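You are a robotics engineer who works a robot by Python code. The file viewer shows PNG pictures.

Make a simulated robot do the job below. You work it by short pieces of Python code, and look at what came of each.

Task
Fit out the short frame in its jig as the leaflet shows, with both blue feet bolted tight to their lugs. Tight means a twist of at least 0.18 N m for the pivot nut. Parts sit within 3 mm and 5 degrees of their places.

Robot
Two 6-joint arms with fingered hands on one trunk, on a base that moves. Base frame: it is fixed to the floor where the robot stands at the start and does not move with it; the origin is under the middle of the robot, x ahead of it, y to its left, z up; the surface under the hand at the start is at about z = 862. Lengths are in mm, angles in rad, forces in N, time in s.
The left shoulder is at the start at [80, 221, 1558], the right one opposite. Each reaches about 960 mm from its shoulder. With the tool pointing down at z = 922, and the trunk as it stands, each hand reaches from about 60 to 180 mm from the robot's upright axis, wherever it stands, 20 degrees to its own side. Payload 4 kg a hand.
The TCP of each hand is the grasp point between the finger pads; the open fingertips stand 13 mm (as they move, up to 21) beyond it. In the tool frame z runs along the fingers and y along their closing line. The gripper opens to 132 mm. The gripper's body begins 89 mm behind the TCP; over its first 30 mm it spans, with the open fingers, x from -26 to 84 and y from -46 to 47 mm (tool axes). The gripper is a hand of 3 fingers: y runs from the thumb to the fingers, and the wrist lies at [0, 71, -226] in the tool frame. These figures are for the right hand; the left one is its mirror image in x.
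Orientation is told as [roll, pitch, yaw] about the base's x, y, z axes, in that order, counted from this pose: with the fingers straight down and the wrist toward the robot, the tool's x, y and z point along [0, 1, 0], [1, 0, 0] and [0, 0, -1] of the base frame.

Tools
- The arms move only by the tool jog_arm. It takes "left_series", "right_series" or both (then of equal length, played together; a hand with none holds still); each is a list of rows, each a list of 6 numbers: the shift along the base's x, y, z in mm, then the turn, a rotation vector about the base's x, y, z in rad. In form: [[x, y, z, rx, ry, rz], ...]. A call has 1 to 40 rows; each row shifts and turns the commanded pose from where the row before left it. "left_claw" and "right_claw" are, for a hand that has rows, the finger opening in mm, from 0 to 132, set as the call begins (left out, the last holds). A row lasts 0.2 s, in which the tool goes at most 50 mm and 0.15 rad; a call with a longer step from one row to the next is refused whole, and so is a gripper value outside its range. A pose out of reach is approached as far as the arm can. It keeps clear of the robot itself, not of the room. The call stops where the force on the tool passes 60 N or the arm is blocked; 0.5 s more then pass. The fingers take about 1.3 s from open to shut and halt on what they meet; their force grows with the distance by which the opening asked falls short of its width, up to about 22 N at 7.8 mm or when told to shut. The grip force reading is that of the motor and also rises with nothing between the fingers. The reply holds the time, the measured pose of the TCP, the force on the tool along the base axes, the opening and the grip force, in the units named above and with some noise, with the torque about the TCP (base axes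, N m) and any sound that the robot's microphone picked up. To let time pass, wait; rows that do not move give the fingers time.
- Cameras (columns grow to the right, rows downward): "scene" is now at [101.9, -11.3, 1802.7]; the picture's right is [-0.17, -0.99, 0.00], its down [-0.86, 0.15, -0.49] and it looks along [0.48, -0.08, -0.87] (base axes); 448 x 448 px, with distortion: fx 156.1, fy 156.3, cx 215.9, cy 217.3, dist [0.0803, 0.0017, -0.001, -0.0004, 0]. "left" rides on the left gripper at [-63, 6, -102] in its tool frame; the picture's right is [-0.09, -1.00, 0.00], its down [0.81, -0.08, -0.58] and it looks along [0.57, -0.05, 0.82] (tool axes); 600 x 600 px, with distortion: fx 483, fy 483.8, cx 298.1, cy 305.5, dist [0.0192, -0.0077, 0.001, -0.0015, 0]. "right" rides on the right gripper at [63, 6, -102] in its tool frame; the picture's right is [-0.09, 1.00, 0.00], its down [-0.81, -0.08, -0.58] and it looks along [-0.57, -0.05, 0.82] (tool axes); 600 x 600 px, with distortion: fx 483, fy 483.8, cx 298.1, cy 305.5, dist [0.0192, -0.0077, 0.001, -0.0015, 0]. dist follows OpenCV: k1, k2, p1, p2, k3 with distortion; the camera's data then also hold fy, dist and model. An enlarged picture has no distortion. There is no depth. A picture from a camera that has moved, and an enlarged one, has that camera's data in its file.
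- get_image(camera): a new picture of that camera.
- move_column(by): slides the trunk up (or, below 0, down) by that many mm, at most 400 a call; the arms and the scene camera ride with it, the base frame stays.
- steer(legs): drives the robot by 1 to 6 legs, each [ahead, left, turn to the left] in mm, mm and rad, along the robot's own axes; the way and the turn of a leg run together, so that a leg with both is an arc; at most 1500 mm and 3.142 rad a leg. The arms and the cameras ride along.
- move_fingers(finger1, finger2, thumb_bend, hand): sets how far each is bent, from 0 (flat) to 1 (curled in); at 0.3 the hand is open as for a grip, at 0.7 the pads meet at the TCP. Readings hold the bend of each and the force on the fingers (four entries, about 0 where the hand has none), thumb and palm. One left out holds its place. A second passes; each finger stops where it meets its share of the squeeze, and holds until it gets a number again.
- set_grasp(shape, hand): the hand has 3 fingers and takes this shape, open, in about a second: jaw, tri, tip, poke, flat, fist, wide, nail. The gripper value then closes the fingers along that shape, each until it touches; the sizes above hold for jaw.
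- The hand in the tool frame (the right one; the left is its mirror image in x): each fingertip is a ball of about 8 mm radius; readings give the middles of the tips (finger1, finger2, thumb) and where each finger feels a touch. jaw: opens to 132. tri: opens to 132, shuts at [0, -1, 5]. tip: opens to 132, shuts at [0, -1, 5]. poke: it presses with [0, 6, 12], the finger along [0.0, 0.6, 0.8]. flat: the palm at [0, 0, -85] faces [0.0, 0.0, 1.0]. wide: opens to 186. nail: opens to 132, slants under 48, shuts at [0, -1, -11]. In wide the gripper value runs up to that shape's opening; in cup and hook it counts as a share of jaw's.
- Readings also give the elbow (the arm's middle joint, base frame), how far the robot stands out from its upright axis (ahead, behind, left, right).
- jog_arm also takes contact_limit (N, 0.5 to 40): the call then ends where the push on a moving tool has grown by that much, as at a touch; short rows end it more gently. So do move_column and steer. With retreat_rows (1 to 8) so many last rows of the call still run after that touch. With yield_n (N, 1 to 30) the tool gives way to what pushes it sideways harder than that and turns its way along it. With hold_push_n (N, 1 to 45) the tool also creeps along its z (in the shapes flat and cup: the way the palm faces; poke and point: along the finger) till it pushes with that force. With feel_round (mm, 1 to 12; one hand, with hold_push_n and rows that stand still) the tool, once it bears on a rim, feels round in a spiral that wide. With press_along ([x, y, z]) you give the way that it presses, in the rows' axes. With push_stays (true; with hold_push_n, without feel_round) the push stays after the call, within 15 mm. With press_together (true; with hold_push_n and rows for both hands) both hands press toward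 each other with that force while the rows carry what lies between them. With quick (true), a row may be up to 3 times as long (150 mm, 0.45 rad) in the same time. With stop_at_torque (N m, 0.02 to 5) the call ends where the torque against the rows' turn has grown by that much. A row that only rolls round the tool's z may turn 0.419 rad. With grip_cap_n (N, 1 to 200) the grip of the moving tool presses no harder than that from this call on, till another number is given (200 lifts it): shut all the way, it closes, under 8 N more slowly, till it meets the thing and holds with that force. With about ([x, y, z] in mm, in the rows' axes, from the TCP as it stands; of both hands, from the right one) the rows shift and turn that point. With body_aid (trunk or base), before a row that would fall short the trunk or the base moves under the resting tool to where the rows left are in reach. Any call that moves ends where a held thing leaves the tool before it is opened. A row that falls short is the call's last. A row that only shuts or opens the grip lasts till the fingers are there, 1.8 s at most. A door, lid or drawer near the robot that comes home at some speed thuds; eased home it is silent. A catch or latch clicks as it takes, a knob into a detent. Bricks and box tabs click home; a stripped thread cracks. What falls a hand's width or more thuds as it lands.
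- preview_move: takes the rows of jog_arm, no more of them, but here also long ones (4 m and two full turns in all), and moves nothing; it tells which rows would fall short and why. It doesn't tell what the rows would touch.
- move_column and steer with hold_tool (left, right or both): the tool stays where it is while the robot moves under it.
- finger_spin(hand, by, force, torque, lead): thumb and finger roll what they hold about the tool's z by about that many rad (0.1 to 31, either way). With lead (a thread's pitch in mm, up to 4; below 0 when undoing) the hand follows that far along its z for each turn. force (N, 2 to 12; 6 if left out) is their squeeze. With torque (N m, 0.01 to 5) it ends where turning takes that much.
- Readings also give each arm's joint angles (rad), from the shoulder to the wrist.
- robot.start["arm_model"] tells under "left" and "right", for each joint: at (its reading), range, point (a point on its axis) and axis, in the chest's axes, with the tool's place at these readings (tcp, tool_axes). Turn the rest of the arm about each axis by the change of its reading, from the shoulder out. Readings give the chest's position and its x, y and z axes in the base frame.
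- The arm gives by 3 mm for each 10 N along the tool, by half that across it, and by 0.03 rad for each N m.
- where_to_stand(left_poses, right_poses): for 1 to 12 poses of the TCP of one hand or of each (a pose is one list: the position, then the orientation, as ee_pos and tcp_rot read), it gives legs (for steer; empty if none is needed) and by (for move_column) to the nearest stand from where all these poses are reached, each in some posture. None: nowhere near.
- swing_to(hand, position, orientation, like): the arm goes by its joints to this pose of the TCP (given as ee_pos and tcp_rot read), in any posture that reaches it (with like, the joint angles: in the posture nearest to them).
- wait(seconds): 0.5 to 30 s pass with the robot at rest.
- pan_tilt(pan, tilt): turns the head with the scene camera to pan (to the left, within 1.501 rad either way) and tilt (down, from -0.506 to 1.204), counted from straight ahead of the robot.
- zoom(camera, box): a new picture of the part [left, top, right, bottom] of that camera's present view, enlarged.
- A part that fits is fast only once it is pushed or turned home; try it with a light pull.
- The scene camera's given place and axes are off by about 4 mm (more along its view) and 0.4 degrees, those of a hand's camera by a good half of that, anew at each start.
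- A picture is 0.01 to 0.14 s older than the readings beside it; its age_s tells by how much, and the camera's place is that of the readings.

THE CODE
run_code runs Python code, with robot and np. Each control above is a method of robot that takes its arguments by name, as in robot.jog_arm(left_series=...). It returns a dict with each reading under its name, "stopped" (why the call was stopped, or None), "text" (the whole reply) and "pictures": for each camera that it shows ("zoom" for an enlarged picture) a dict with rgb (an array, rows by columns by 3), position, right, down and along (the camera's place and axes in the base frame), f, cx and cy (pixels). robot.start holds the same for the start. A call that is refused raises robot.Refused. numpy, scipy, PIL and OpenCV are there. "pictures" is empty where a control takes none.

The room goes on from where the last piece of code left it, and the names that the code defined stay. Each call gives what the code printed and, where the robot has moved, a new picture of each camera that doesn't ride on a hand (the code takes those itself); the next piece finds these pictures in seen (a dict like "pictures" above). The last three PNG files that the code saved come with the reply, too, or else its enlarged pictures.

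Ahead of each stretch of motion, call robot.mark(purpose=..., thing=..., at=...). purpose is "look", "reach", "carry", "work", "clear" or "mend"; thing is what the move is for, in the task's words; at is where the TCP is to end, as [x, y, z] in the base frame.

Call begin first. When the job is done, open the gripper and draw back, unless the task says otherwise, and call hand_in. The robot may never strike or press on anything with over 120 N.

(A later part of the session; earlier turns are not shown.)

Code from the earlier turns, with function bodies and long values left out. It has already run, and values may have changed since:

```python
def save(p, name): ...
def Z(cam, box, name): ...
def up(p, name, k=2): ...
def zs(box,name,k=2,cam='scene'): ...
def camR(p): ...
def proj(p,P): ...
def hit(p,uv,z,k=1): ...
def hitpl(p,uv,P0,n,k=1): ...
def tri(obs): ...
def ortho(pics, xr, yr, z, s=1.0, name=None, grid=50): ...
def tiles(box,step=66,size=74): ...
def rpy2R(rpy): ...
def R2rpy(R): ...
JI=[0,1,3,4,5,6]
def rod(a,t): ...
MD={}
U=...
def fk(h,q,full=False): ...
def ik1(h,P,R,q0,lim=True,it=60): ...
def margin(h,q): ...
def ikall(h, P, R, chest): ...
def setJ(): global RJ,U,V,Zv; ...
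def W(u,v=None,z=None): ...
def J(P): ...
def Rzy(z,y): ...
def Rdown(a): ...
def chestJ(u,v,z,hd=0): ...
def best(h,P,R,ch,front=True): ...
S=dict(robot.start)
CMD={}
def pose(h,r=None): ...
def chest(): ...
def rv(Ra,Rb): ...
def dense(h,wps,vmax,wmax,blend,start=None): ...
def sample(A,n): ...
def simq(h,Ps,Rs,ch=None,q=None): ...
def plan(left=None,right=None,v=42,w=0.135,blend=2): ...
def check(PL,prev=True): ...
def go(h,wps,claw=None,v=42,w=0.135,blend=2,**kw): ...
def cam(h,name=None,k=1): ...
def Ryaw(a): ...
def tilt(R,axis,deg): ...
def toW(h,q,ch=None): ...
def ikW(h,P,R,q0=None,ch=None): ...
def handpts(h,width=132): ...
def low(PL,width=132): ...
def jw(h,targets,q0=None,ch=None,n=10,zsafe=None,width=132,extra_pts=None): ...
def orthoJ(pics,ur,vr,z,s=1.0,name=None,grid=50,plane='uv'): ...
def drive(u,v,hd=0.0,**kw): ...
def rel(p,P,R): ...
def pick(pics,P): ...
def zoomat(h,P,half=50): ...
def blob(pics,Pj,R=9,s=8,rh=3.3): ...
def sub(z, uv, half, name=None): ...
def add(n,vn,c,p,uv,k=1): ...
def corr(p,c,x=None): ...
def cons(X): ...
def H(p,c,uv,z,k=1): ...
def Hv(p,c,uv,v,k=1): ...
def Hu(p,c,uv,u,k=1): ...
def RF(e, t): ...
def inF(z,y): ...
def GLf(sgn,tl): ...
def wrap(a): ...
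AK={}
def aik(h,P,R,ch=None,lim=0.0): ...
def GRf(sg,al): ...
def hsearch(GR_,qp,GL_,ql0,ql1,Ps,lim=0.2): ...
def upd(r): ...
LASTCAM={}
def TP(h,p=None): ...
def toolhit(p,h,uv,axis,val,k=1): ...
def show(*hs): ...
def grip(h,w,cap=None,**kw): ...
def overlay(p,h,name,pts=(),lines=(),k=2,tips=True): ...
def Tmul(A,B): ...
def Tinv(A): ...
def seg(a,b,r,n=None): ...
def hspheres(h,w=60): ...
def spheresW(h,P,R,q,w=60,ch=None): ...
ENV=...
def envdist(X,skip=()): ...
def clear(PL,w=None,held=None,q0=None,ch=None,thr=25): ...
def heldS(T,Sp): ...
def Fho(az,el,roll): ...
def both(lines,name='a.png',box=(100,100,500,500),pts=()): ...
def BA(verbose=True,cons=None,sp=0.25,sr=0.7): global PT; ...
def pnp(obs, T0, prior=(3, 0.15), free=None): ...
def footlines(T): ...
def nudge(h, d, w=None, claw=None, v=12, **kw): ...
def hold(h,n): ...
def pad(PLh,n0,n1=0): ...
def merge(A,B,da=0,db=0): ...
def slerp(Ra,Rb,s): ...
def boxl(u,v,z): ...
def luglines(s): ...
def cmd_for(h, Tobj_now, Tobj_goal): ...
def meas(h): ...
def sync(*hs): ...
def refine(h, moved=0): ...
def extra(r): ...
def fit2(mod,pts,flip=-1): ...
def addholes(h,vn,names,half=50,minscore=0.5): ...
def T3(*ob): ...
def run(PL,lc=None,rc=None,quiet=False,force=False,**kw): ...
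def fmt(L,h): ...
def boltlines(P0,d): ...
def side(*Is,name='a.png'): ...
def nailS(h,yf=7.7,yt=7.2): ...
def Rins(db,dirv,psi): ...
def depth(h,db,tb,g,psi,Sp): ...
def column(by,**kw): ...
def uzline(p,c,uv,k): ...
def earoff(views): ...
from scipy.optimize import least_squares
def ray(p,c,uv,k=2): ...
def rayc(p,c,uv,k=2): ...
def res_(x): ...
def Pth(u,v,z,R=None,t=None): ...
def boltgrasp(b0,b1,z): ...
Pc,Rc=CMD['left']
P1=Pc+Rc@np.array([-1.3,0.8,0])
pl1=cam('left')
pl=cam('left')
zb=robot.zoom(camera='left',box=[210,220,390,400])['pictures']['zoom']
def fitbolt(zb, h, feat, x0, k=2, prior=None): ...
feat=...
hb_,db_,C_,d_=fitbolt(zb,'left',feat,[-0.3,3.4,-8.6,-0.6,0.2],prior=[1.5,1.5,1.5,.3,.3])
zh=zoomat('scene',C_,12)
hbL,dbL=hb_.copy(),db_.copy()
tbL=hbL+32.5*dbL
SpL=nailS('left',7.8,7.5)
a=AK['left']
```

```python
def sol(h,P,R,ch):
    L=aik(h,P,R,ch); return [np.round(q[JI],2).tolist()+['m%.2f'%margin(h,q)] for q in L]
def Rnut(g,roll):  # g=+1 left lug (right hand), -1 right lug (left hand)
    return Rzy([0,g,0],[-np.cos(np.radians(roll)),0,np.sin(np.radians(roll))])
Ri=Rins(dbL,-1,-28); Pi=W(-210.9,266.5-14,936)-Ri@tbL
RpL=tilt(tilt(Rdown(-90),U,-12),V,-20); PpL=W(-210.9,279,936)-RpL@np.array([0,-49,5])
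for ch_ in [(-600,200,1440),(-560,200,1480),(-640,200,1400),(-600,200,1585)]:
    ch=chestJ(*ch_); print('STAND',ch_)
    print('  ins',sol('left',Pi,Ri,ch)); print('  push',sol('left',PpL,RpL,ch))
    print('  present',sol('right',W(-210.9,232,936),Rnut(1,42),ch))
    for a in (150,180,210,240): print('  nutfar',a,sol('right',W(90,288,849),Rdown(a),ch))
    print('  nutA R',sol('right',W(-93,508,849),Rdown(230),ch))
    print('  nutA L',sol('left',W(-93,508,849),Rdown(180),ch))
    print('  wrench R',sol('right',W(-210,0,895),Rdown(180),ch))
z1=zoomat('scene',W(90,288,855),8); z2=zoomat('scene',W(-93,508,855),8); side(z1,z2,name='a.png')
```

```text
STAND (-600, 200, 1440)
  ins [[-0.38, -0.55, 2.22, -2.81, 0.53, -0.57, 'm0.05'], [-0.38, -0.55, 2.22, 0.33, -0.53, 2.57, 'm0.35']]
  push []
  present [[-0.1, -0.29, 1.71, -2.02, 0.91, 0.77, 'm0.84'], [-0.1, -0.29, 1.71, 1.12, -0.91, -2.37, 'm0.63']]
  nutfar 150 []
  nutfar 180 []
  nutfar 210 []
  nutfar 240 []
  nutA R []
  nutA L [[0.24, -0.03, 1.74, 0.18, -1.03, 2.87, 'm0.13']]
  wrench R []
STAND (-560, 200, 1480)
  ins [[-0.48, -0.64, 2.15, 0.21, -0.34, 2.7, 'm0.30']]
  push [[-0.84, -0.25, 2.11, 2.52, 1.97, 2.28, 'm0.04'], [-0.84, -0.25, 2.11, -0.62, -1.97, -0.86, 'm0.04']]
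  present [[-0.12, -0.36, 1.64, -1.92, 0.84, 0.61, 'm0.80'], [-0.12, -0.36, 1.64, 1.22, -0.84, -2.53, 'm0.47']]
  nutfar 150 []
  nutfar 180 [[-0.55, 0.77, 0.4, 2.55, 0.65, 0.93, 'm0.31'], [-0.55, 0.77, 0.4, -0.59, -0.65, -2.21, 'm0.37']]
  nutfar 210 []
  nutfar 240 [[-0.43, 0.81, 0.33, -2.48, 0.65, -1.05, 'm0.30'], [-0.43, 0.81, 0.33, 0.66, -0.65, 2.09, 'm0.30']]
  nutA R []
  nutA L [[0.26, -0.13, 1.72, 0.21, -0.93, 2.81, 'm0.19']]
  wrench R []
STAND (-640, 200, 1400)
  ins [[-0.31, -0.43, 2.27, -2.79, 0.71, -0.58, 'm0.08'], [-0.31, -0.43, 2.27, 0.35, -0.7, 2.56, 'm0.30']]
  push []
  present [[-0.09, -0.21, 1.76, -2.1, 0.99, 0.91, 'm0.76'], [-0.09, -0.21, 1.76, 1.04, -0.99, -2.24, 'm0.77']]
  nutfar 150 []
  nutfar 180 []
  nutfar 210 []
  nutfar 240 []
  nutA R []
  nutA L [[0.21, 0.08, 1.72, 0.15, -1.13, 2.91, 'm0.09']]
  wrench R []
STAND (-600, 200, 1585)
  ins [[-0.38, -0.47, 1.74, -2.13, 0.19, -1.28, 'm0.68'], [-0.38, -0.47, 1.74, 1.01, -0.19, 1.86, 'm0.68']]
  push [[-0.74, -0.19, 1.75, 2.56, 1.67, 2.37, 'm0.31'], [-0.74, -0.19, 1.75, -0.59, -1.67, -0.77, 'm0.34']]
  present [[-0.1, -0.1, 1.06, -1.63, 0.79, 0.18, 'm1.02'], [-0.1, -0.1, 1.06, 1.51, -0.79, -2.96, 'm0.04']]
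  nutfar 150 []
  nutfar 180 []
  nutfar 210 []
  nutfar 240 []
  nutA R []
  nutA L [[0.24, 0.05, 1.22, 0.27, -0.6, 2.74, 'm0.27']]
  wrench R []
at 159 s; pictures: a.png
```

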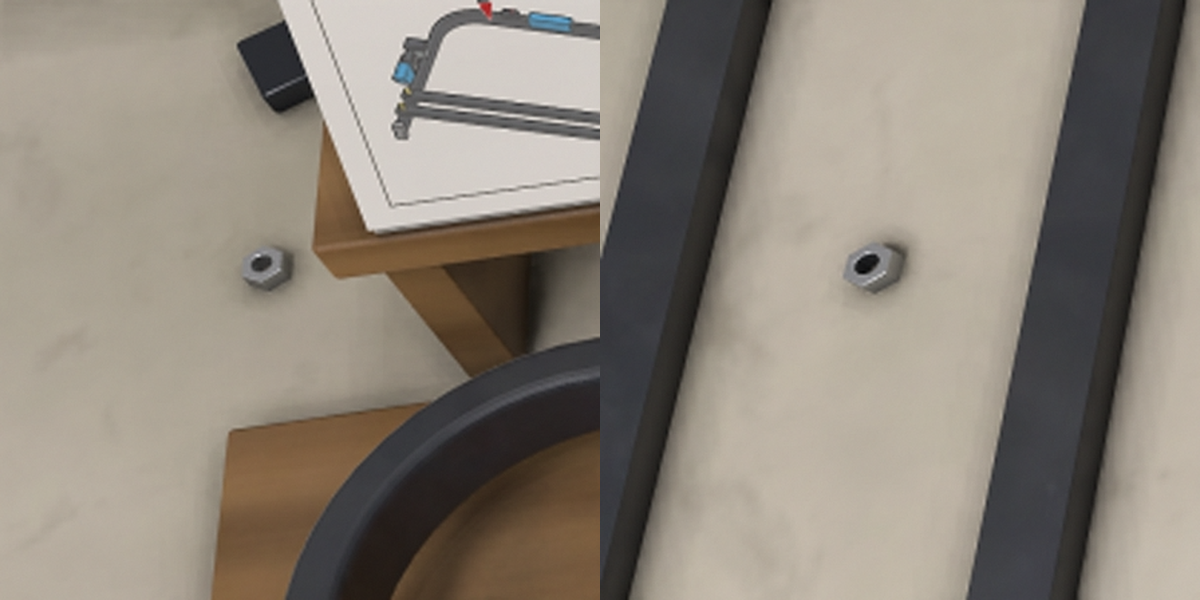

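```python
ch2=chestJ(-690,110,1585)
Ri=Rins(dbL,-1,-25); Pi=W(-210.9,266.5-14,936)-Ri@tbL
print('ins',sol('left',Pi,Ri,ch2),'push',sol('left',PpL,RpL,ch2))
x,y,a=S['robot x, y, heading']; cur=J([x,y,0]); dB=W(-690,110,0)-W(cur[0],cur[1],0); print(cur)
Phov=Pi+V*26+Zv*66; Pcar=Phov-dB; print(J(Pcar),sol('left',Pcar,Ri,None))
Pc,Rc=CMD['left']
q1,_=ikW('left',Pc+Zv*85,Rc)
wl=[(Pc+Zv*85,Rc)]+jw('left',[(Pcar,Ri,[0.08,-0.4,1.8,0.9,-0.6,1.9])],q0=q1,zsafe=975,width=10,n=10)
PL=plan(left=wl,v=36,w=0.11,blend=2.5); check(PL)
heldL=np.array([np.r_[hbL+dbL*s,r_] for s,r_ in[(0,7),(10,4),(20,4),(30,4)]])
clear(PL,w={'left':5},held={'left':heldL})
for i in range(0,len(PL['left'][1]),3): print(i,J(PL['left'][1][i]),PL['left'][2][i][:,2]@RJ)
```

```text
ins [[0.08, -0.26, 1.62, -2.02, 0.66, -1.52, 'm0.84'], [0.08, -0.26, 1.62, 1.12, -0.66, 1.63, 'm0.89']] push [[-0.36, -0.11, 1.68, 2.56, 1.46, 2.05, 'm0.30'], [-0.36, -0.11, 1.68, -0.58, -1.46, -1.09, 'm0.55']]
[-712.44 -195.24    0.  ]
[-227.74    1.33  997.17] [[0.2, -0.29, 1.84, -2.15, 0.85, -1.35, 'm0.71'], [0.2, -0.29, 1.84, 0.99, -0.85, 1.79, 'm0.72']]
left 26 rows; end q [ 0.2  -0.29  1.84  0.99 -0.85  1.79] min margin 0.17@3 max err 0.000 dq 0.13
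every row is in reach
left fingertips at the last pose, as now bent (base frame): [[654.0, -146.0, 1006.0], [643.0, -166.0, 1002.0], [660.0, -163.0, 1012.0]]
left near: {'table': (13, 0), 'board': (18, 0), 'tray': (0, 0), 'footR': (20, 8)}
arm-arm min 76 at row 4 of 26
0 [-362.29 -327.12  878.5 ] [ 0. -0. -1.]
3 [-361.2  -326.81  936.21] [ 0.   -0.01 -1.  ]
6 [-319.99 -313.34  974.26] [ 0.06 -0.07 -1.  ]
9 [-269.12 -282.94  988.13] [ 0.15 -0.14 -0.98]
12 [-233.1  -237.29  994.97] [ 0.22 -0.16 -0.96]
15 [-211.63 -182.7   997.13] [ 0.28 -0.17 -0.95]
18 [-202.86 -124.71  998.34] [ 0.33 -0.17 -0.93]
21 [-206.74  -66.54  998.58] [ 0.37 -0.16 -0.92]
24 [-222.09  -12.76  997.75] [ 0.41 -0.14 -0.9 ]
at 159 s; pictures: scene
```

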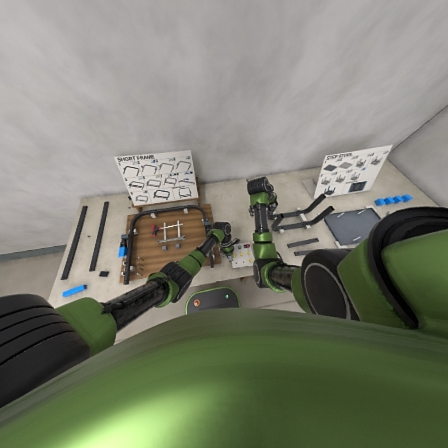

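```python
robot.mark(purpose='carry',thing='bolt',at=Phov.tolist())
r=run(PL); print(S.get('left_touch'))
if not r['stopped'] and S['left_finger_force']>1.5:
    r=drive(-690,110); print(S.get('left_touch'))
pl=cam('left'); P,R=TP('left',pl)
overlay(pl,'left','a.png',lines=boltlines(P+R@hbL,R@dbL)+luglines(1),k=2)
zh=zoomat('scene',W(-215,270,960),25); overlay(zh,'scene','b.png',lines=boltlines(P+R@hbL,R@dbL)+luglines(1),k=2)
```

```text
left J [-228.12    2.39  996.08] err [-0.37  1.06 -1.09] rot err [0.2  0.24 0.07] F [ 0.54 -0.4  -0.8 ] T [-0.   -0.01  0.  ] w 0.2 g 3.2 [0.8, 2.8, 0.0, 0.0, 2.1, 0.0] q [ 0.19 -0.29  1.85  0.98 -0.85  1.8 ]
 t 164.7 stopped: None
[[-5.0, 3.7, -10.2], [7.3, 3.0, -6.9], [2.0, -1.5, -9.0]]
base J [-695.18  105.94] hd 0.026761414789406086
left J [-206.52  303.89  997.76] err [-0.08 -0.65 -0.52] rot err [-0.01 -0.06  0.01] F [-0.1   0.02 -0.1 ] T [0.02 0.02 0.  ] w 0.2 g 3.4 [0.6, 2.9, 0.0, 0.0, 2.1, 0.0] q [ 0.19 -0.29  1.85  0.97 -0.85  1.8 ]
right J [-194.6  -236.85 1079.6 ] err [ 0.44  0.45 -0.55] rot err [ 0.03 -0.01 -0.01] F [-0.49 -1.03 -1.  ] T [ 0.03  0.   -0.03] w 80.8 g 0.1 [0.0, 0.0, 0.1, 0.0, 0.0, 0.0] q [ 0.12  0.13  1.81 -0.71 -1.78 -1.9 ]
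 t 167.0 stopped: None
[[-4.8, 4.1, -9.6], [7.0, 3.2, -7.0], [2.1, -1.9, -9.2]]
at 167 s; pictures: scene, a.png, b.png
```

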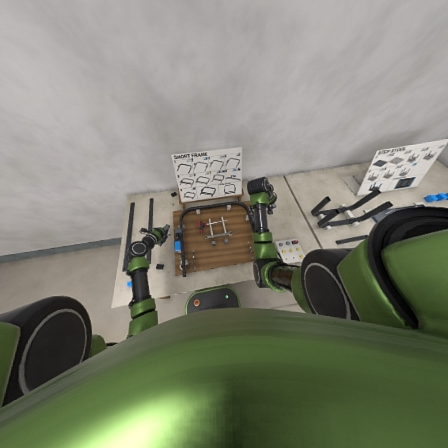

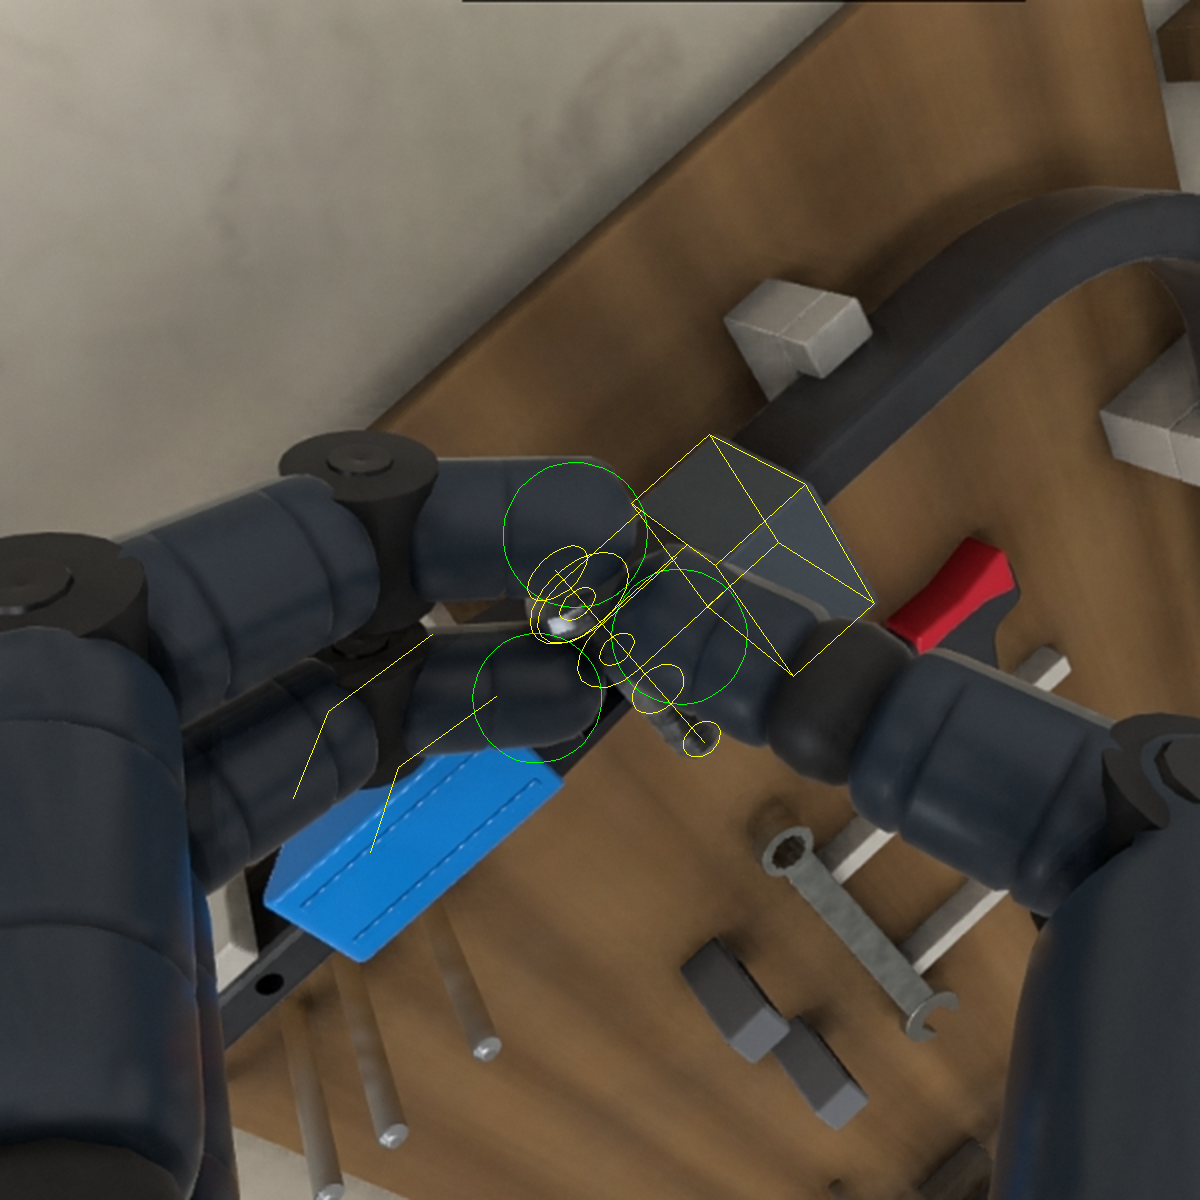

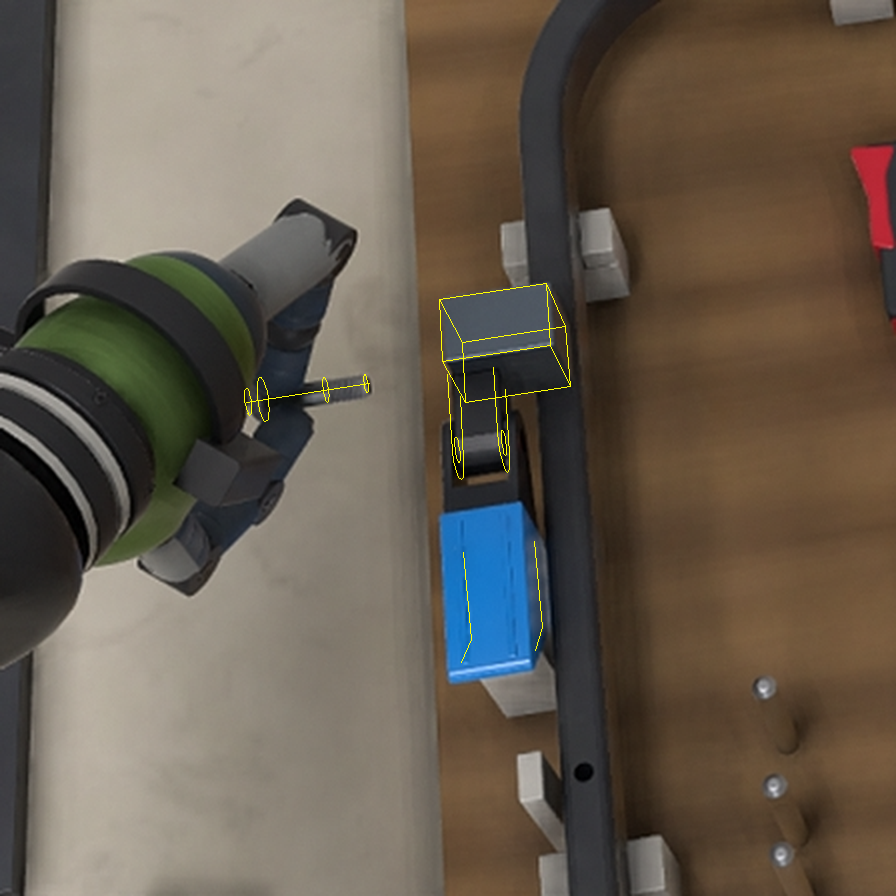

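```python
Ppre=W(-210.9,273,936)-Ri@tbL
PL=plan(left=[(Ppre+V*6+Zv*12,Ri),(Ppre,Ri)],v=16,blend=2); check(PL)
r=run(PL)
zb=robot.zoom(camera='left',box=[240,260,420,440])['pictures']['zoom']; LASTCAM['left']=zb; P,R=TP('left',zb)
overlay(zb,'left','a.png',lines=boltlines(P+R@hbL,R@dbL),k=2,tips=False)
zh=zoomat('scene',W(-212,275,936),8); overlay(zh,'scene','b.png',lines=boltlines(P+R@hbL,R@dbL)+luglines(1),k=2)
```

```text
left 7 rows; end q [ 0.19 -0.24  1.6   1.15 -0.76  1.56] min margin 0.74@0 max err 0.000 dq 0.05
every row is in reach
left fingertips at the last pose, as now bent (base frame): [[624.0, 154.0, 940.0], [612.0, 134.0, 935.0], [629.0, 137.0, 944.0]]
left J [-205.77  304.02  930.42] err [-0.47  2.95 -0.76] rot err [-0.2  -0.11  0.32] F [ 0.23  0.16 -1.1 ] T [-0.01  0.01  0.  ] w 0.2 g 3.3 [0.8, 2.8, 0.1, 0.0, 2.1, 0.1] q [ 0.18 -0.25  1.62  1.15 -0.75  1.56]
 t 169.4 stopped: None
at 169 s; pictures: scene, a.png, b.png
```

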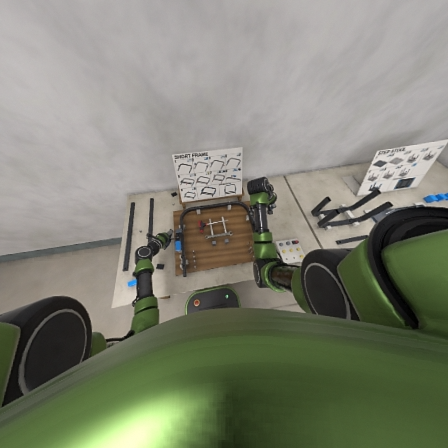

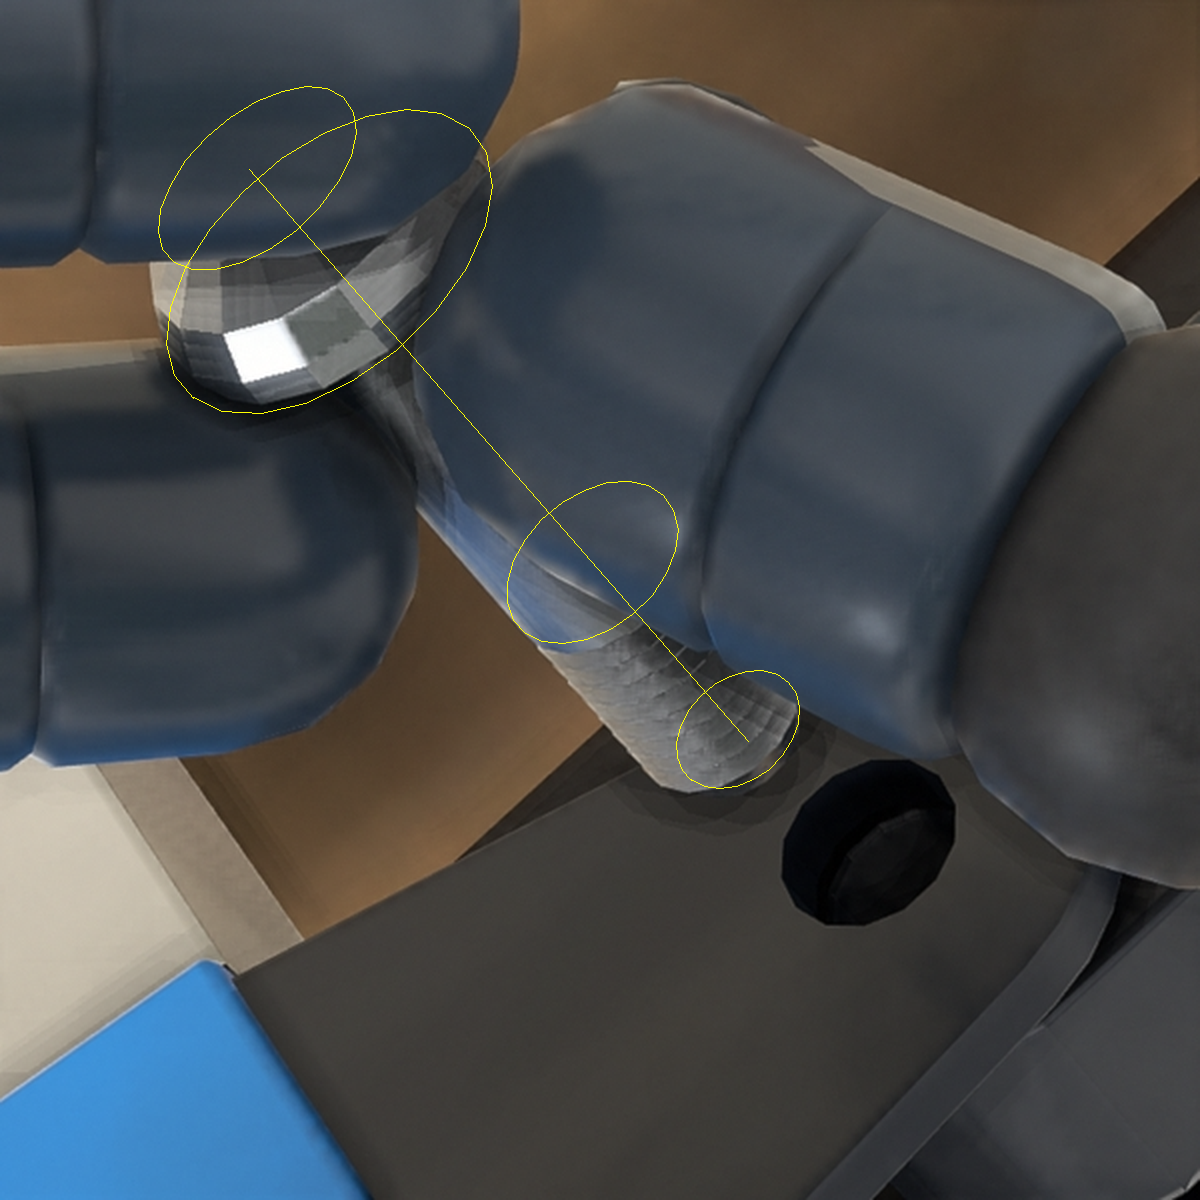

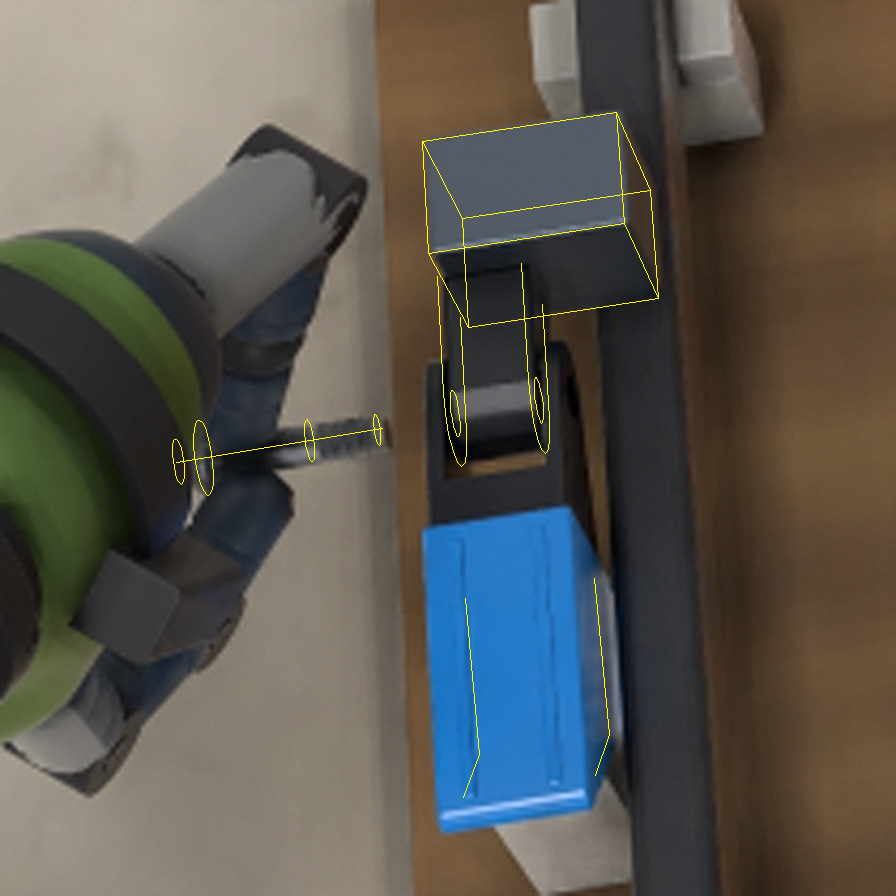

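```python
tip=J(P+R@tbL); print('tip',tip,'dir',(R@dbL)@RJ)
for vv in (265.8,266.5,267.2): print(vv,Hv(zb,'left',(868,842),vv,2))
# hole size check
e=[Hv(zb,'left',uv,266.5,2) for uv in [(908,760),(940,778),(955,805),(955,838),(938,880),(905,912),(865,925),(828,923),(795,905),(783,875),(785,840),(803,800),(838,772),(875,760)]]
e=np.array(e); f=least_squares(lambda x:np.hypot(e[:,0]-x[0],e[:,2]-x[1])-x[2],[-211,936,4.3]); print('hole',f.x,f.fun.round(2))
print('head cam: tip',H(zh,'scene',(383,432),tip[2],2),'box corner',H(zh,'scene',(429,251),956.8,2),'ear',H(zh,'scene',(428,400),946,2),H(zh,'scene',(430,520),946.3,2))
print([J(TP('left',cam('left'))[0]) for _ in range(3)], J(pose('left')[0]), J(CMD['left'][0]))
```

```text
tip [-211.23  275.94  935.33] dir [ 0.01 -1.    0.  ]
265.8 [-210.12  265.8   935.4 ]
266.5 [-210.16  266.5   936.01]
267.2 [-210.19  267.2   936.62]
hole [-210.13  935.97    4.24] [-0.02 -0.05 -0.03 -0.04  0.07  0.14 -0.02 -0.09  0.   -0.07 -0.04  0.14  0.06 -0.04]
head cam: tip [-211.83  275.41  935.33] box corner [-186.55  261.13  956.8 ] ear [-211.46  264.78  946.  ] [-235.17  265.44  946.3 ]
[array([-205.77,  304.02,  930.42]), array([-205.77,  304.02,  930.42]), array([-205.77,  304.02,  930.42])] [-204.87  302.69  930.7 ] [-205.32  302.66  930.74]
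at 169 s; pictures: none, as the robot has not moved
```

```python
Pc,Rc=CMD['left']; P1=Pc+U*1.05+Zv*0.8
robot.mark(purpose='work',thing='bolt',at=(P1-V*23).tolist())
r=go('left',[(P1-V*4,Rc),(P1-V*9,Rc)],v=3,blend=0,contact_limit=2.5)
zb=robot.zoom(camera='left',box=[240,260,420,440])['pictures']['zoom']; LASTCAM['left']=zb; P,R=TP('left',zb)
overlay(zb,'left','a.png',lines=boltlines(P+R@hbL,R@dbL),k=2,tips=False); print(J(P+R@tbL))
zh=zoomat('scene',W(-212,275,936),8); overlay(zh,'scene','b.png',lines=luglines(1),k=2)
```

```text
left J [-205.47  293.53  930.28] err [-1.2  -0.14 -1.26] rot err [-0.13 -0.07  0.07] F [-0.27 -0.97  0.4 ] T [0. 0. 0.] w 0.2 g 3.3 [0.7, 2.9, 0.0, 0.0, 2.4, 0.1] q [ 0.15 -0.25  1.62  1.15 -0.72  1.58]
 t 170.6 stopped: None
[-210.93  265.45  935.22]
at 171 s; pictures: scene, a.png, b.png
```

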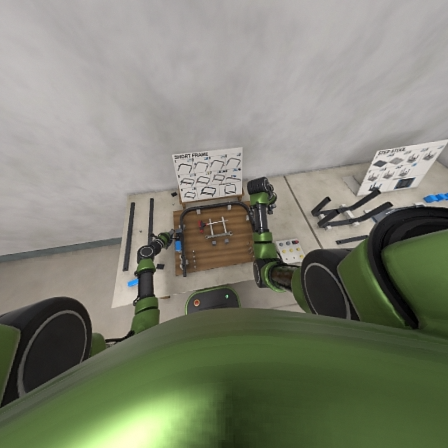

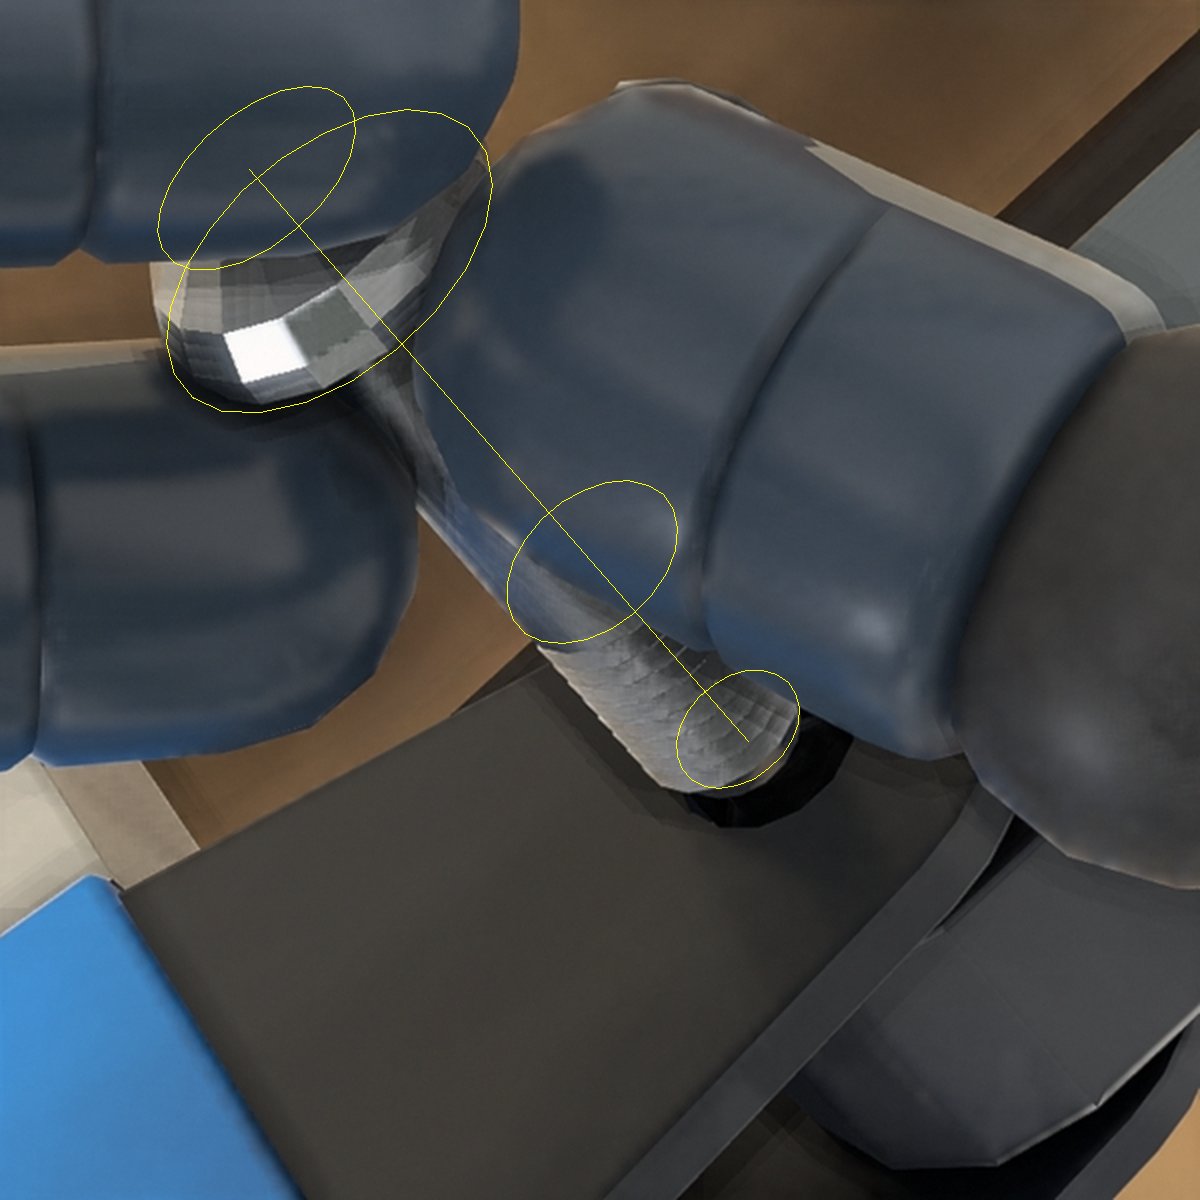

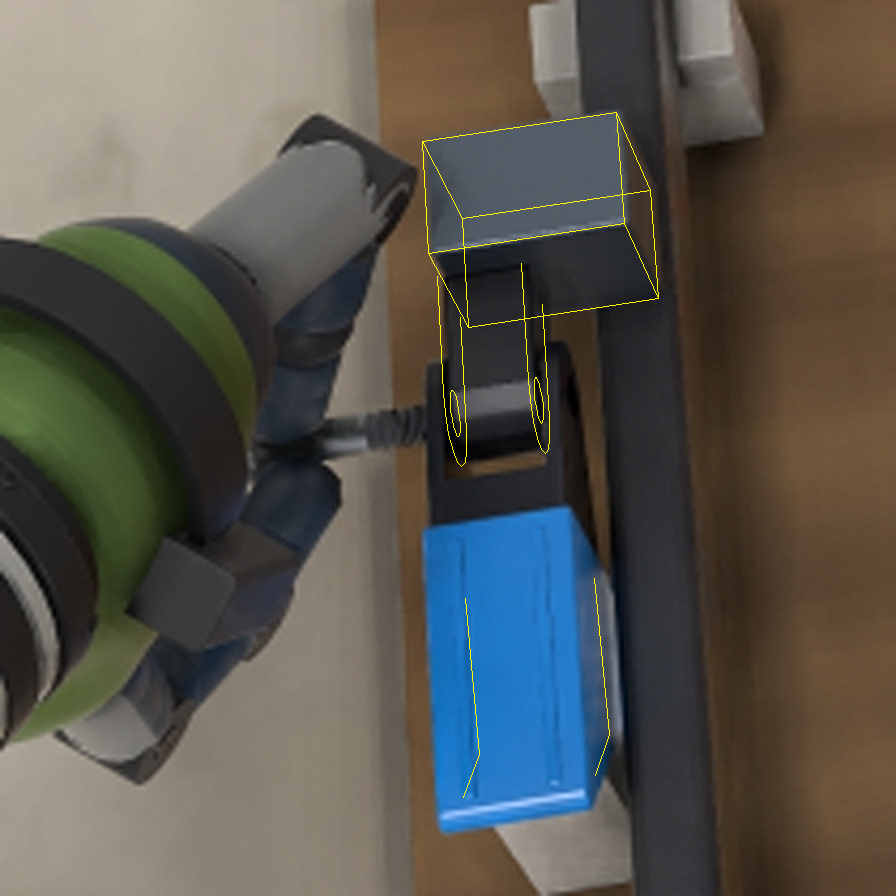

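```python
Pc,Rc=CMD['left']; P1=Pc+U*0.6+Zv*0.7
r=go('left',[(P1-V*1,Rc),(P1-V*6,Rc)],v=2,blend=0,contact_limit=2.5)
zb=robot.zoom(camera='left',box=[240,260,420,440])['pictures']['zoom']; LASTCAM['left']=zb; P,R=TP('left',zb)
overlay(zb,'left','a.png',lines=boltlines(P+R@hbL,R@dbL),k=2,tips=False); print(J(P+R@tbL))
zh=zoomat('scene',W(-212,275,936),8); overlay(zh,'scene','b.png',lines=luglines(1),k=2)
```

```text
left J [-205.15  288.05  932.55] err [-0.87  0.07  0.99] rot err [0.01 0.01 0.03] F [-0.19  0.64  0.  ] T [ 0.01 -0.    0.02] w 0.2 g 3.9 [0.7, 3.5, 0.1, 0.1, 2.7, 0.0] q [ 0.13 -0.26  1.62  1.13 -0.7   1.6 ]
 t 171.8 stopped: None
[-210.61  259.96  937.45]
at 172 s; pictures: scene, a.png, b.png
```

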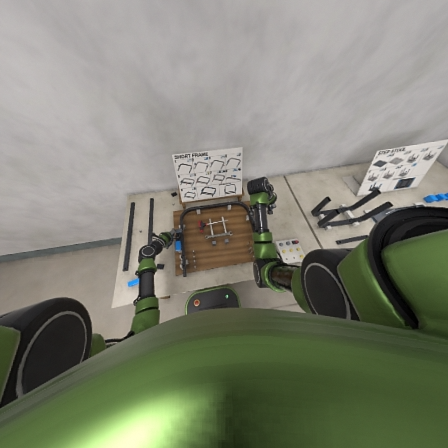

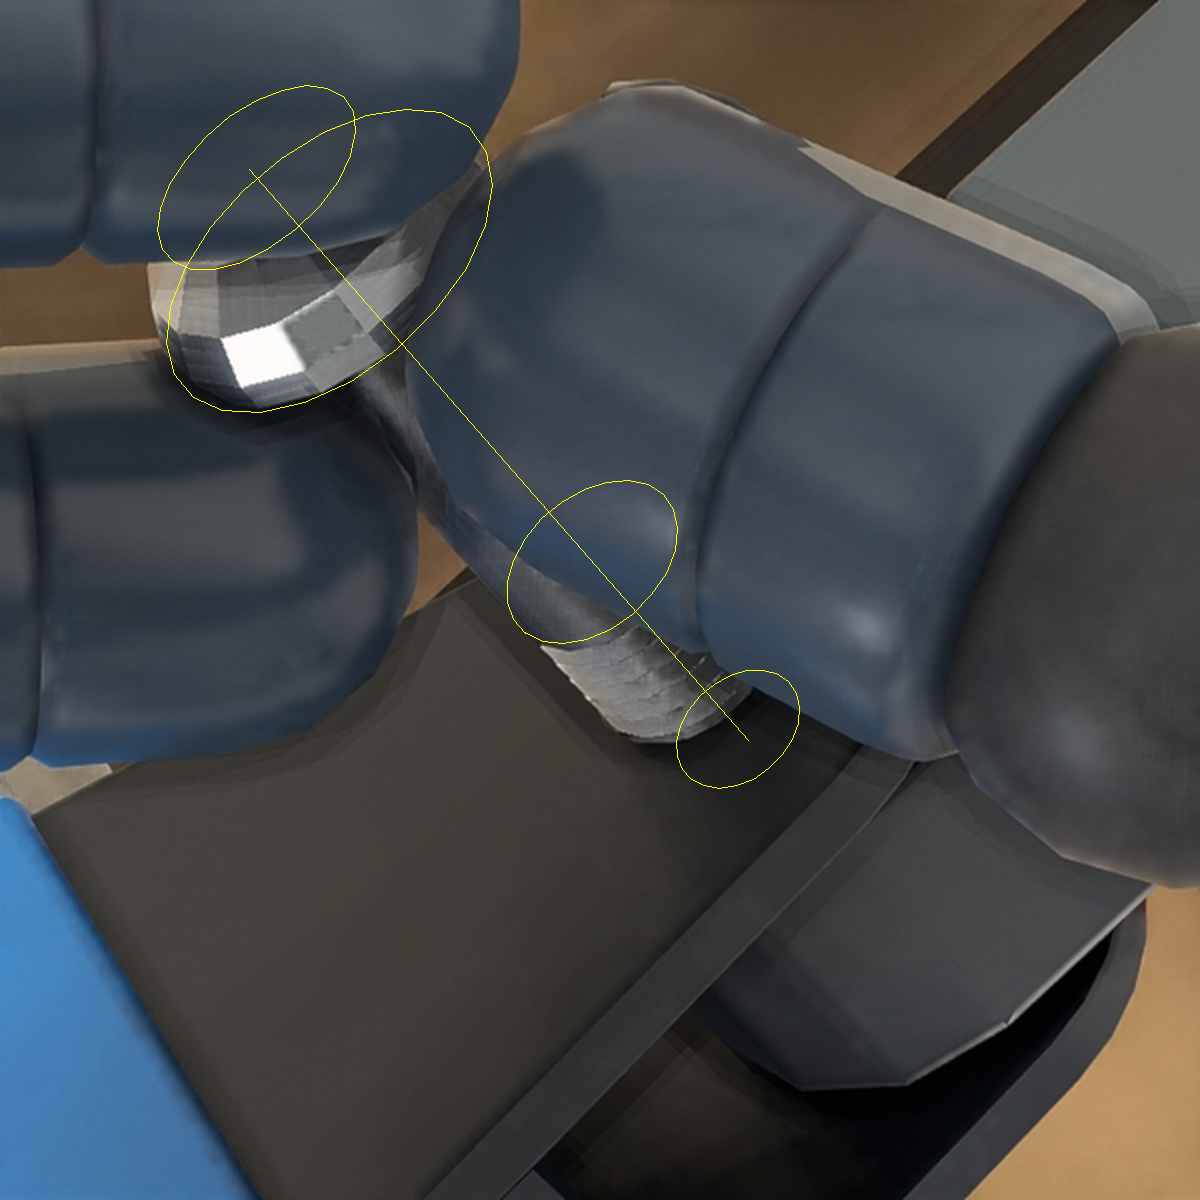

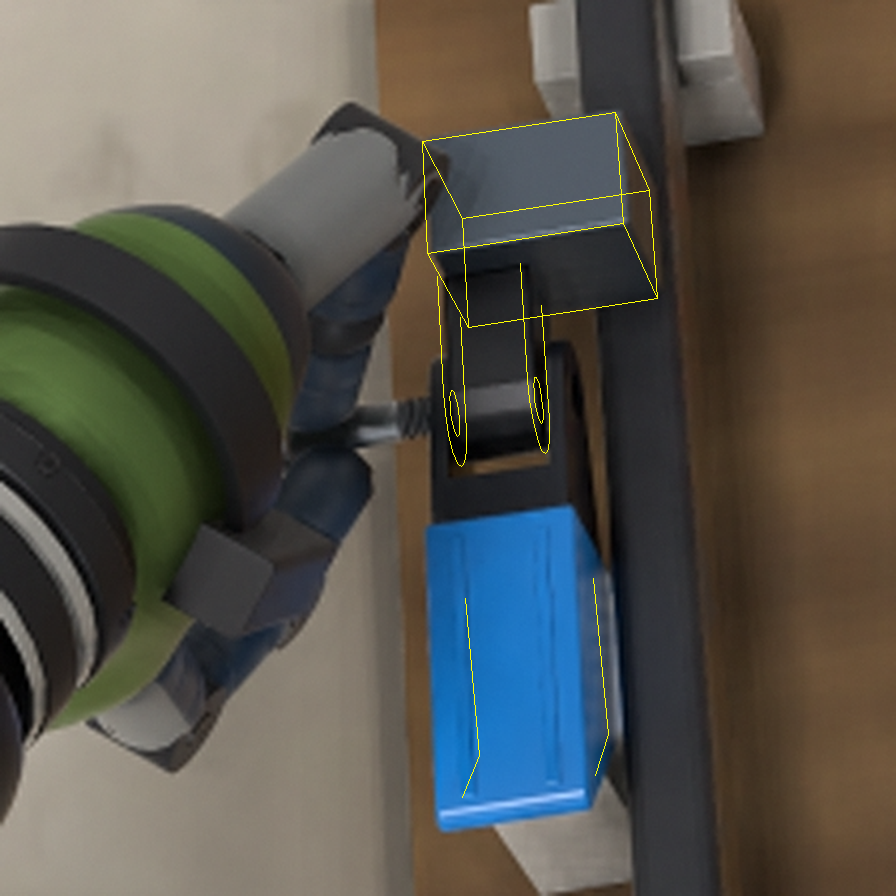

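```python
Pc,Rc=CMD['left']
r=go('left',[(Pc-V*8-Zv*0.2,Rc)],v=2,blend=0,contact_limit=2.5)
zb=robot.zoom(camera='left',box=[200,200,440,440])['pictures']['zoom']; LASTCAM['left']=zb; P,R=TP('left',zb)
overlay(zb,'left','a.png',lines=boltlines(P+R@hbL,R@dbL),k=2,tips=False); print(J(P+R@tbL),S.get('left_touch'))
zh=zoomat('scene',W(-212,275,936),8); overlay(zh,'scene','b.png',lines=luglines(1),k=2)
```

```text
left J [-205.68  279.78  931.63] err [-1.25 -0.32 -0.12] rot err [ 0.03 -0.06  0.  ] F [-0.57  0.2   0.3 ] T [-0.01  0.01 -0.02] w 0.2 g 3.3 [0.8, 3.6, 0.1, 0.0, 2.5, 0.0] q [ 0.1  -0.26  1.62  1.13 -0.67  1.62]
 t 173.3 stopped: None
[-211.15  251.69  936.5 ] [[-4.7, 3.3, -9.2], [7.2, 3.1, -5.1], [2.8, -2.1, -8.6]]
at 173 s; pictures: scene, a.png, b.png
```

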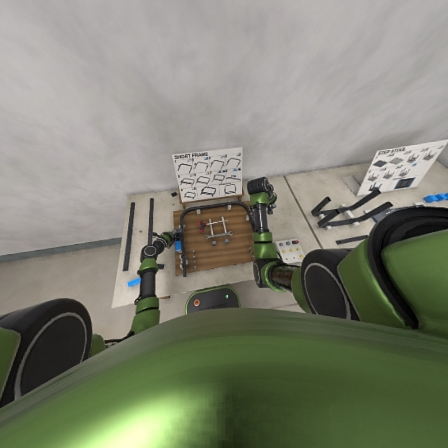

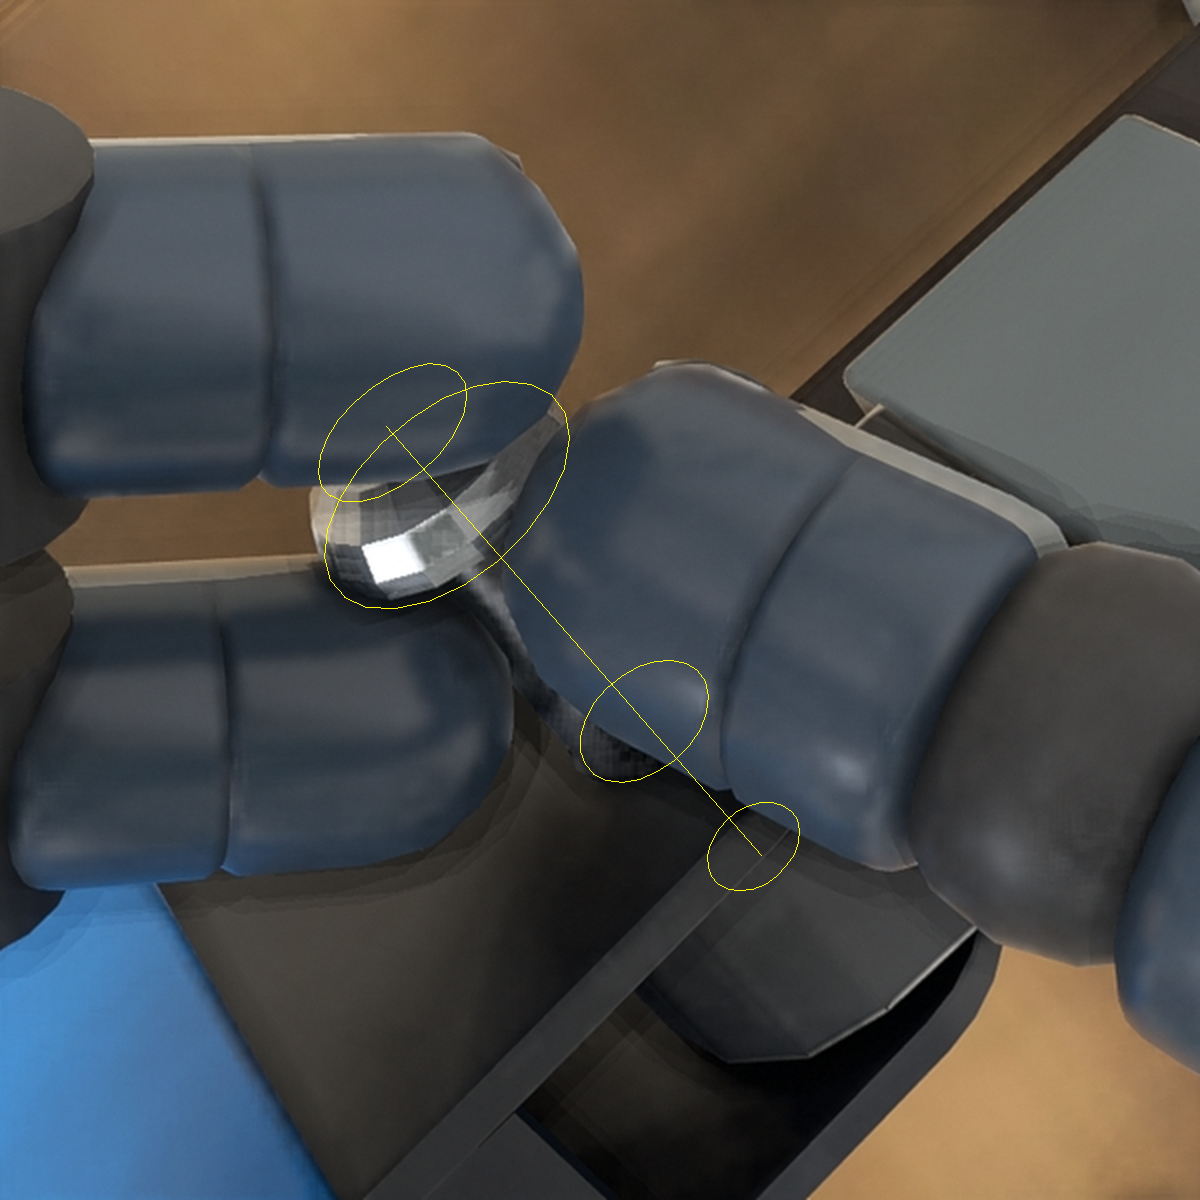

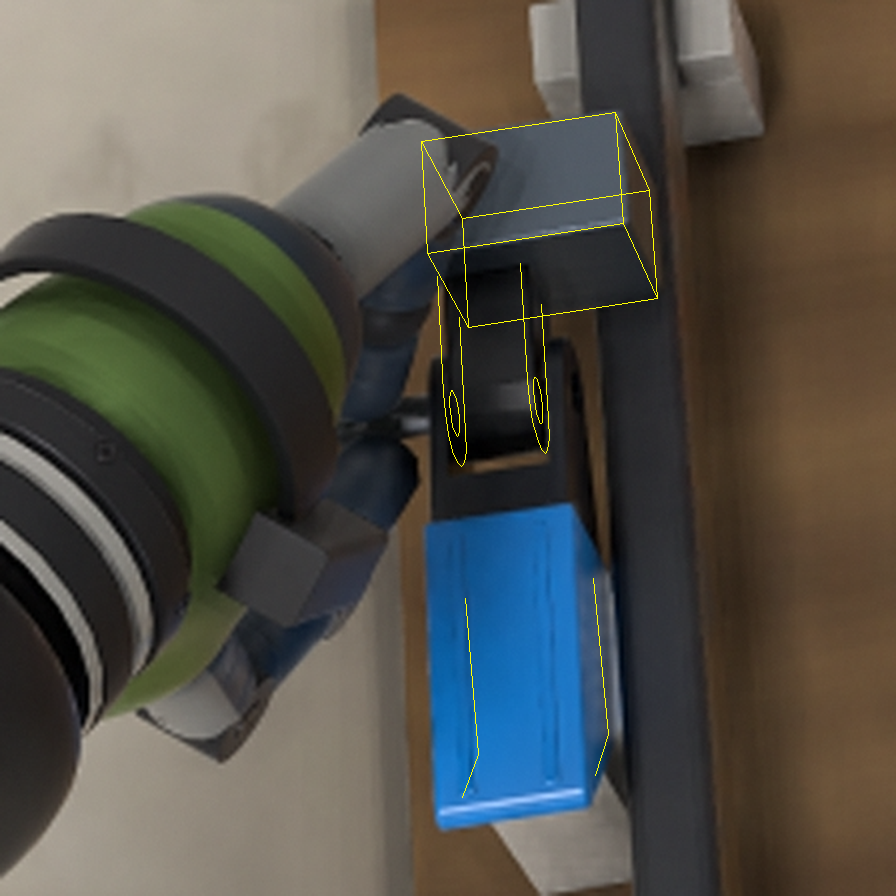

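```python
ENV['earL'][1]=(240.4,265.6); ENV['footL'][1]=(239.7,266.4); ENV['earR'][1]=(-265.6,-240.4); ENV['footR'][1]=(-266.4,-239.7)
P,R=CMD['left']; P=P+W(-0.8,-0.3,0)-W(0,0,0)
for op in (0,8,12,16):
    for sh in (0,1.5,3):
        X=nailS('left',7.8+op/2,7.5+op/2); Xw=np.c_[X[:,:3]@R.T+P+V*sh,X[:,3]]; D=envdist(Xw); print(op,sh,{k:round(float(v),1) for k,v in D.items() if v<6})
print(R[:,0]@RJ,R[:,1]@RJ,R[:,2]@RJ)
```

```text
0 0 {'boxL': 3.8, 'lugL': 4.6, 'earL': 0.9}
0 1.5 {'boxL': 4.5, 'lugL': 5.8, 'earL': 2.3}
0 3 {'boxL': 5.3, 'earL': 3.5}
8 0 {'boxL': 2.1, 'lugL': 3.0, 'earL': -0.5}
8 1.5 {'boxL': 2.6, 'lugL': 4.4, 'earL': 0.7}
8 3 {'boxL': 3.3, 'lugL': 5.7, 'earL': 2.1}
12 0 {'boxL': 1.7, 'lugL': 2.5, 'earL': -0.8}
12 1.5 {'boxL': 2.1, 'lugL': 3.7, 'earL': 0.3}
12 3 {'boxL': 2.6, 'lugL': 5.0, 'earL': 1.5}
16 0 {'boxL': 1.2, 'lugL': 2.1, 'earL': -1.7}
16 1.5 {'boxL': 1.8, 'lugL': 3.2, 'earL': -0.2}
16 3 {'boxL': 2.3, 'lugL': 4.4, 'earL': 1.3}
[-0.59 -0.79 -0.16] [-0.69  0.6  -0.41] [ 0.42 -0.13 -0.9 ]
at 173 s; pictures: none, as the robot has not moved
```

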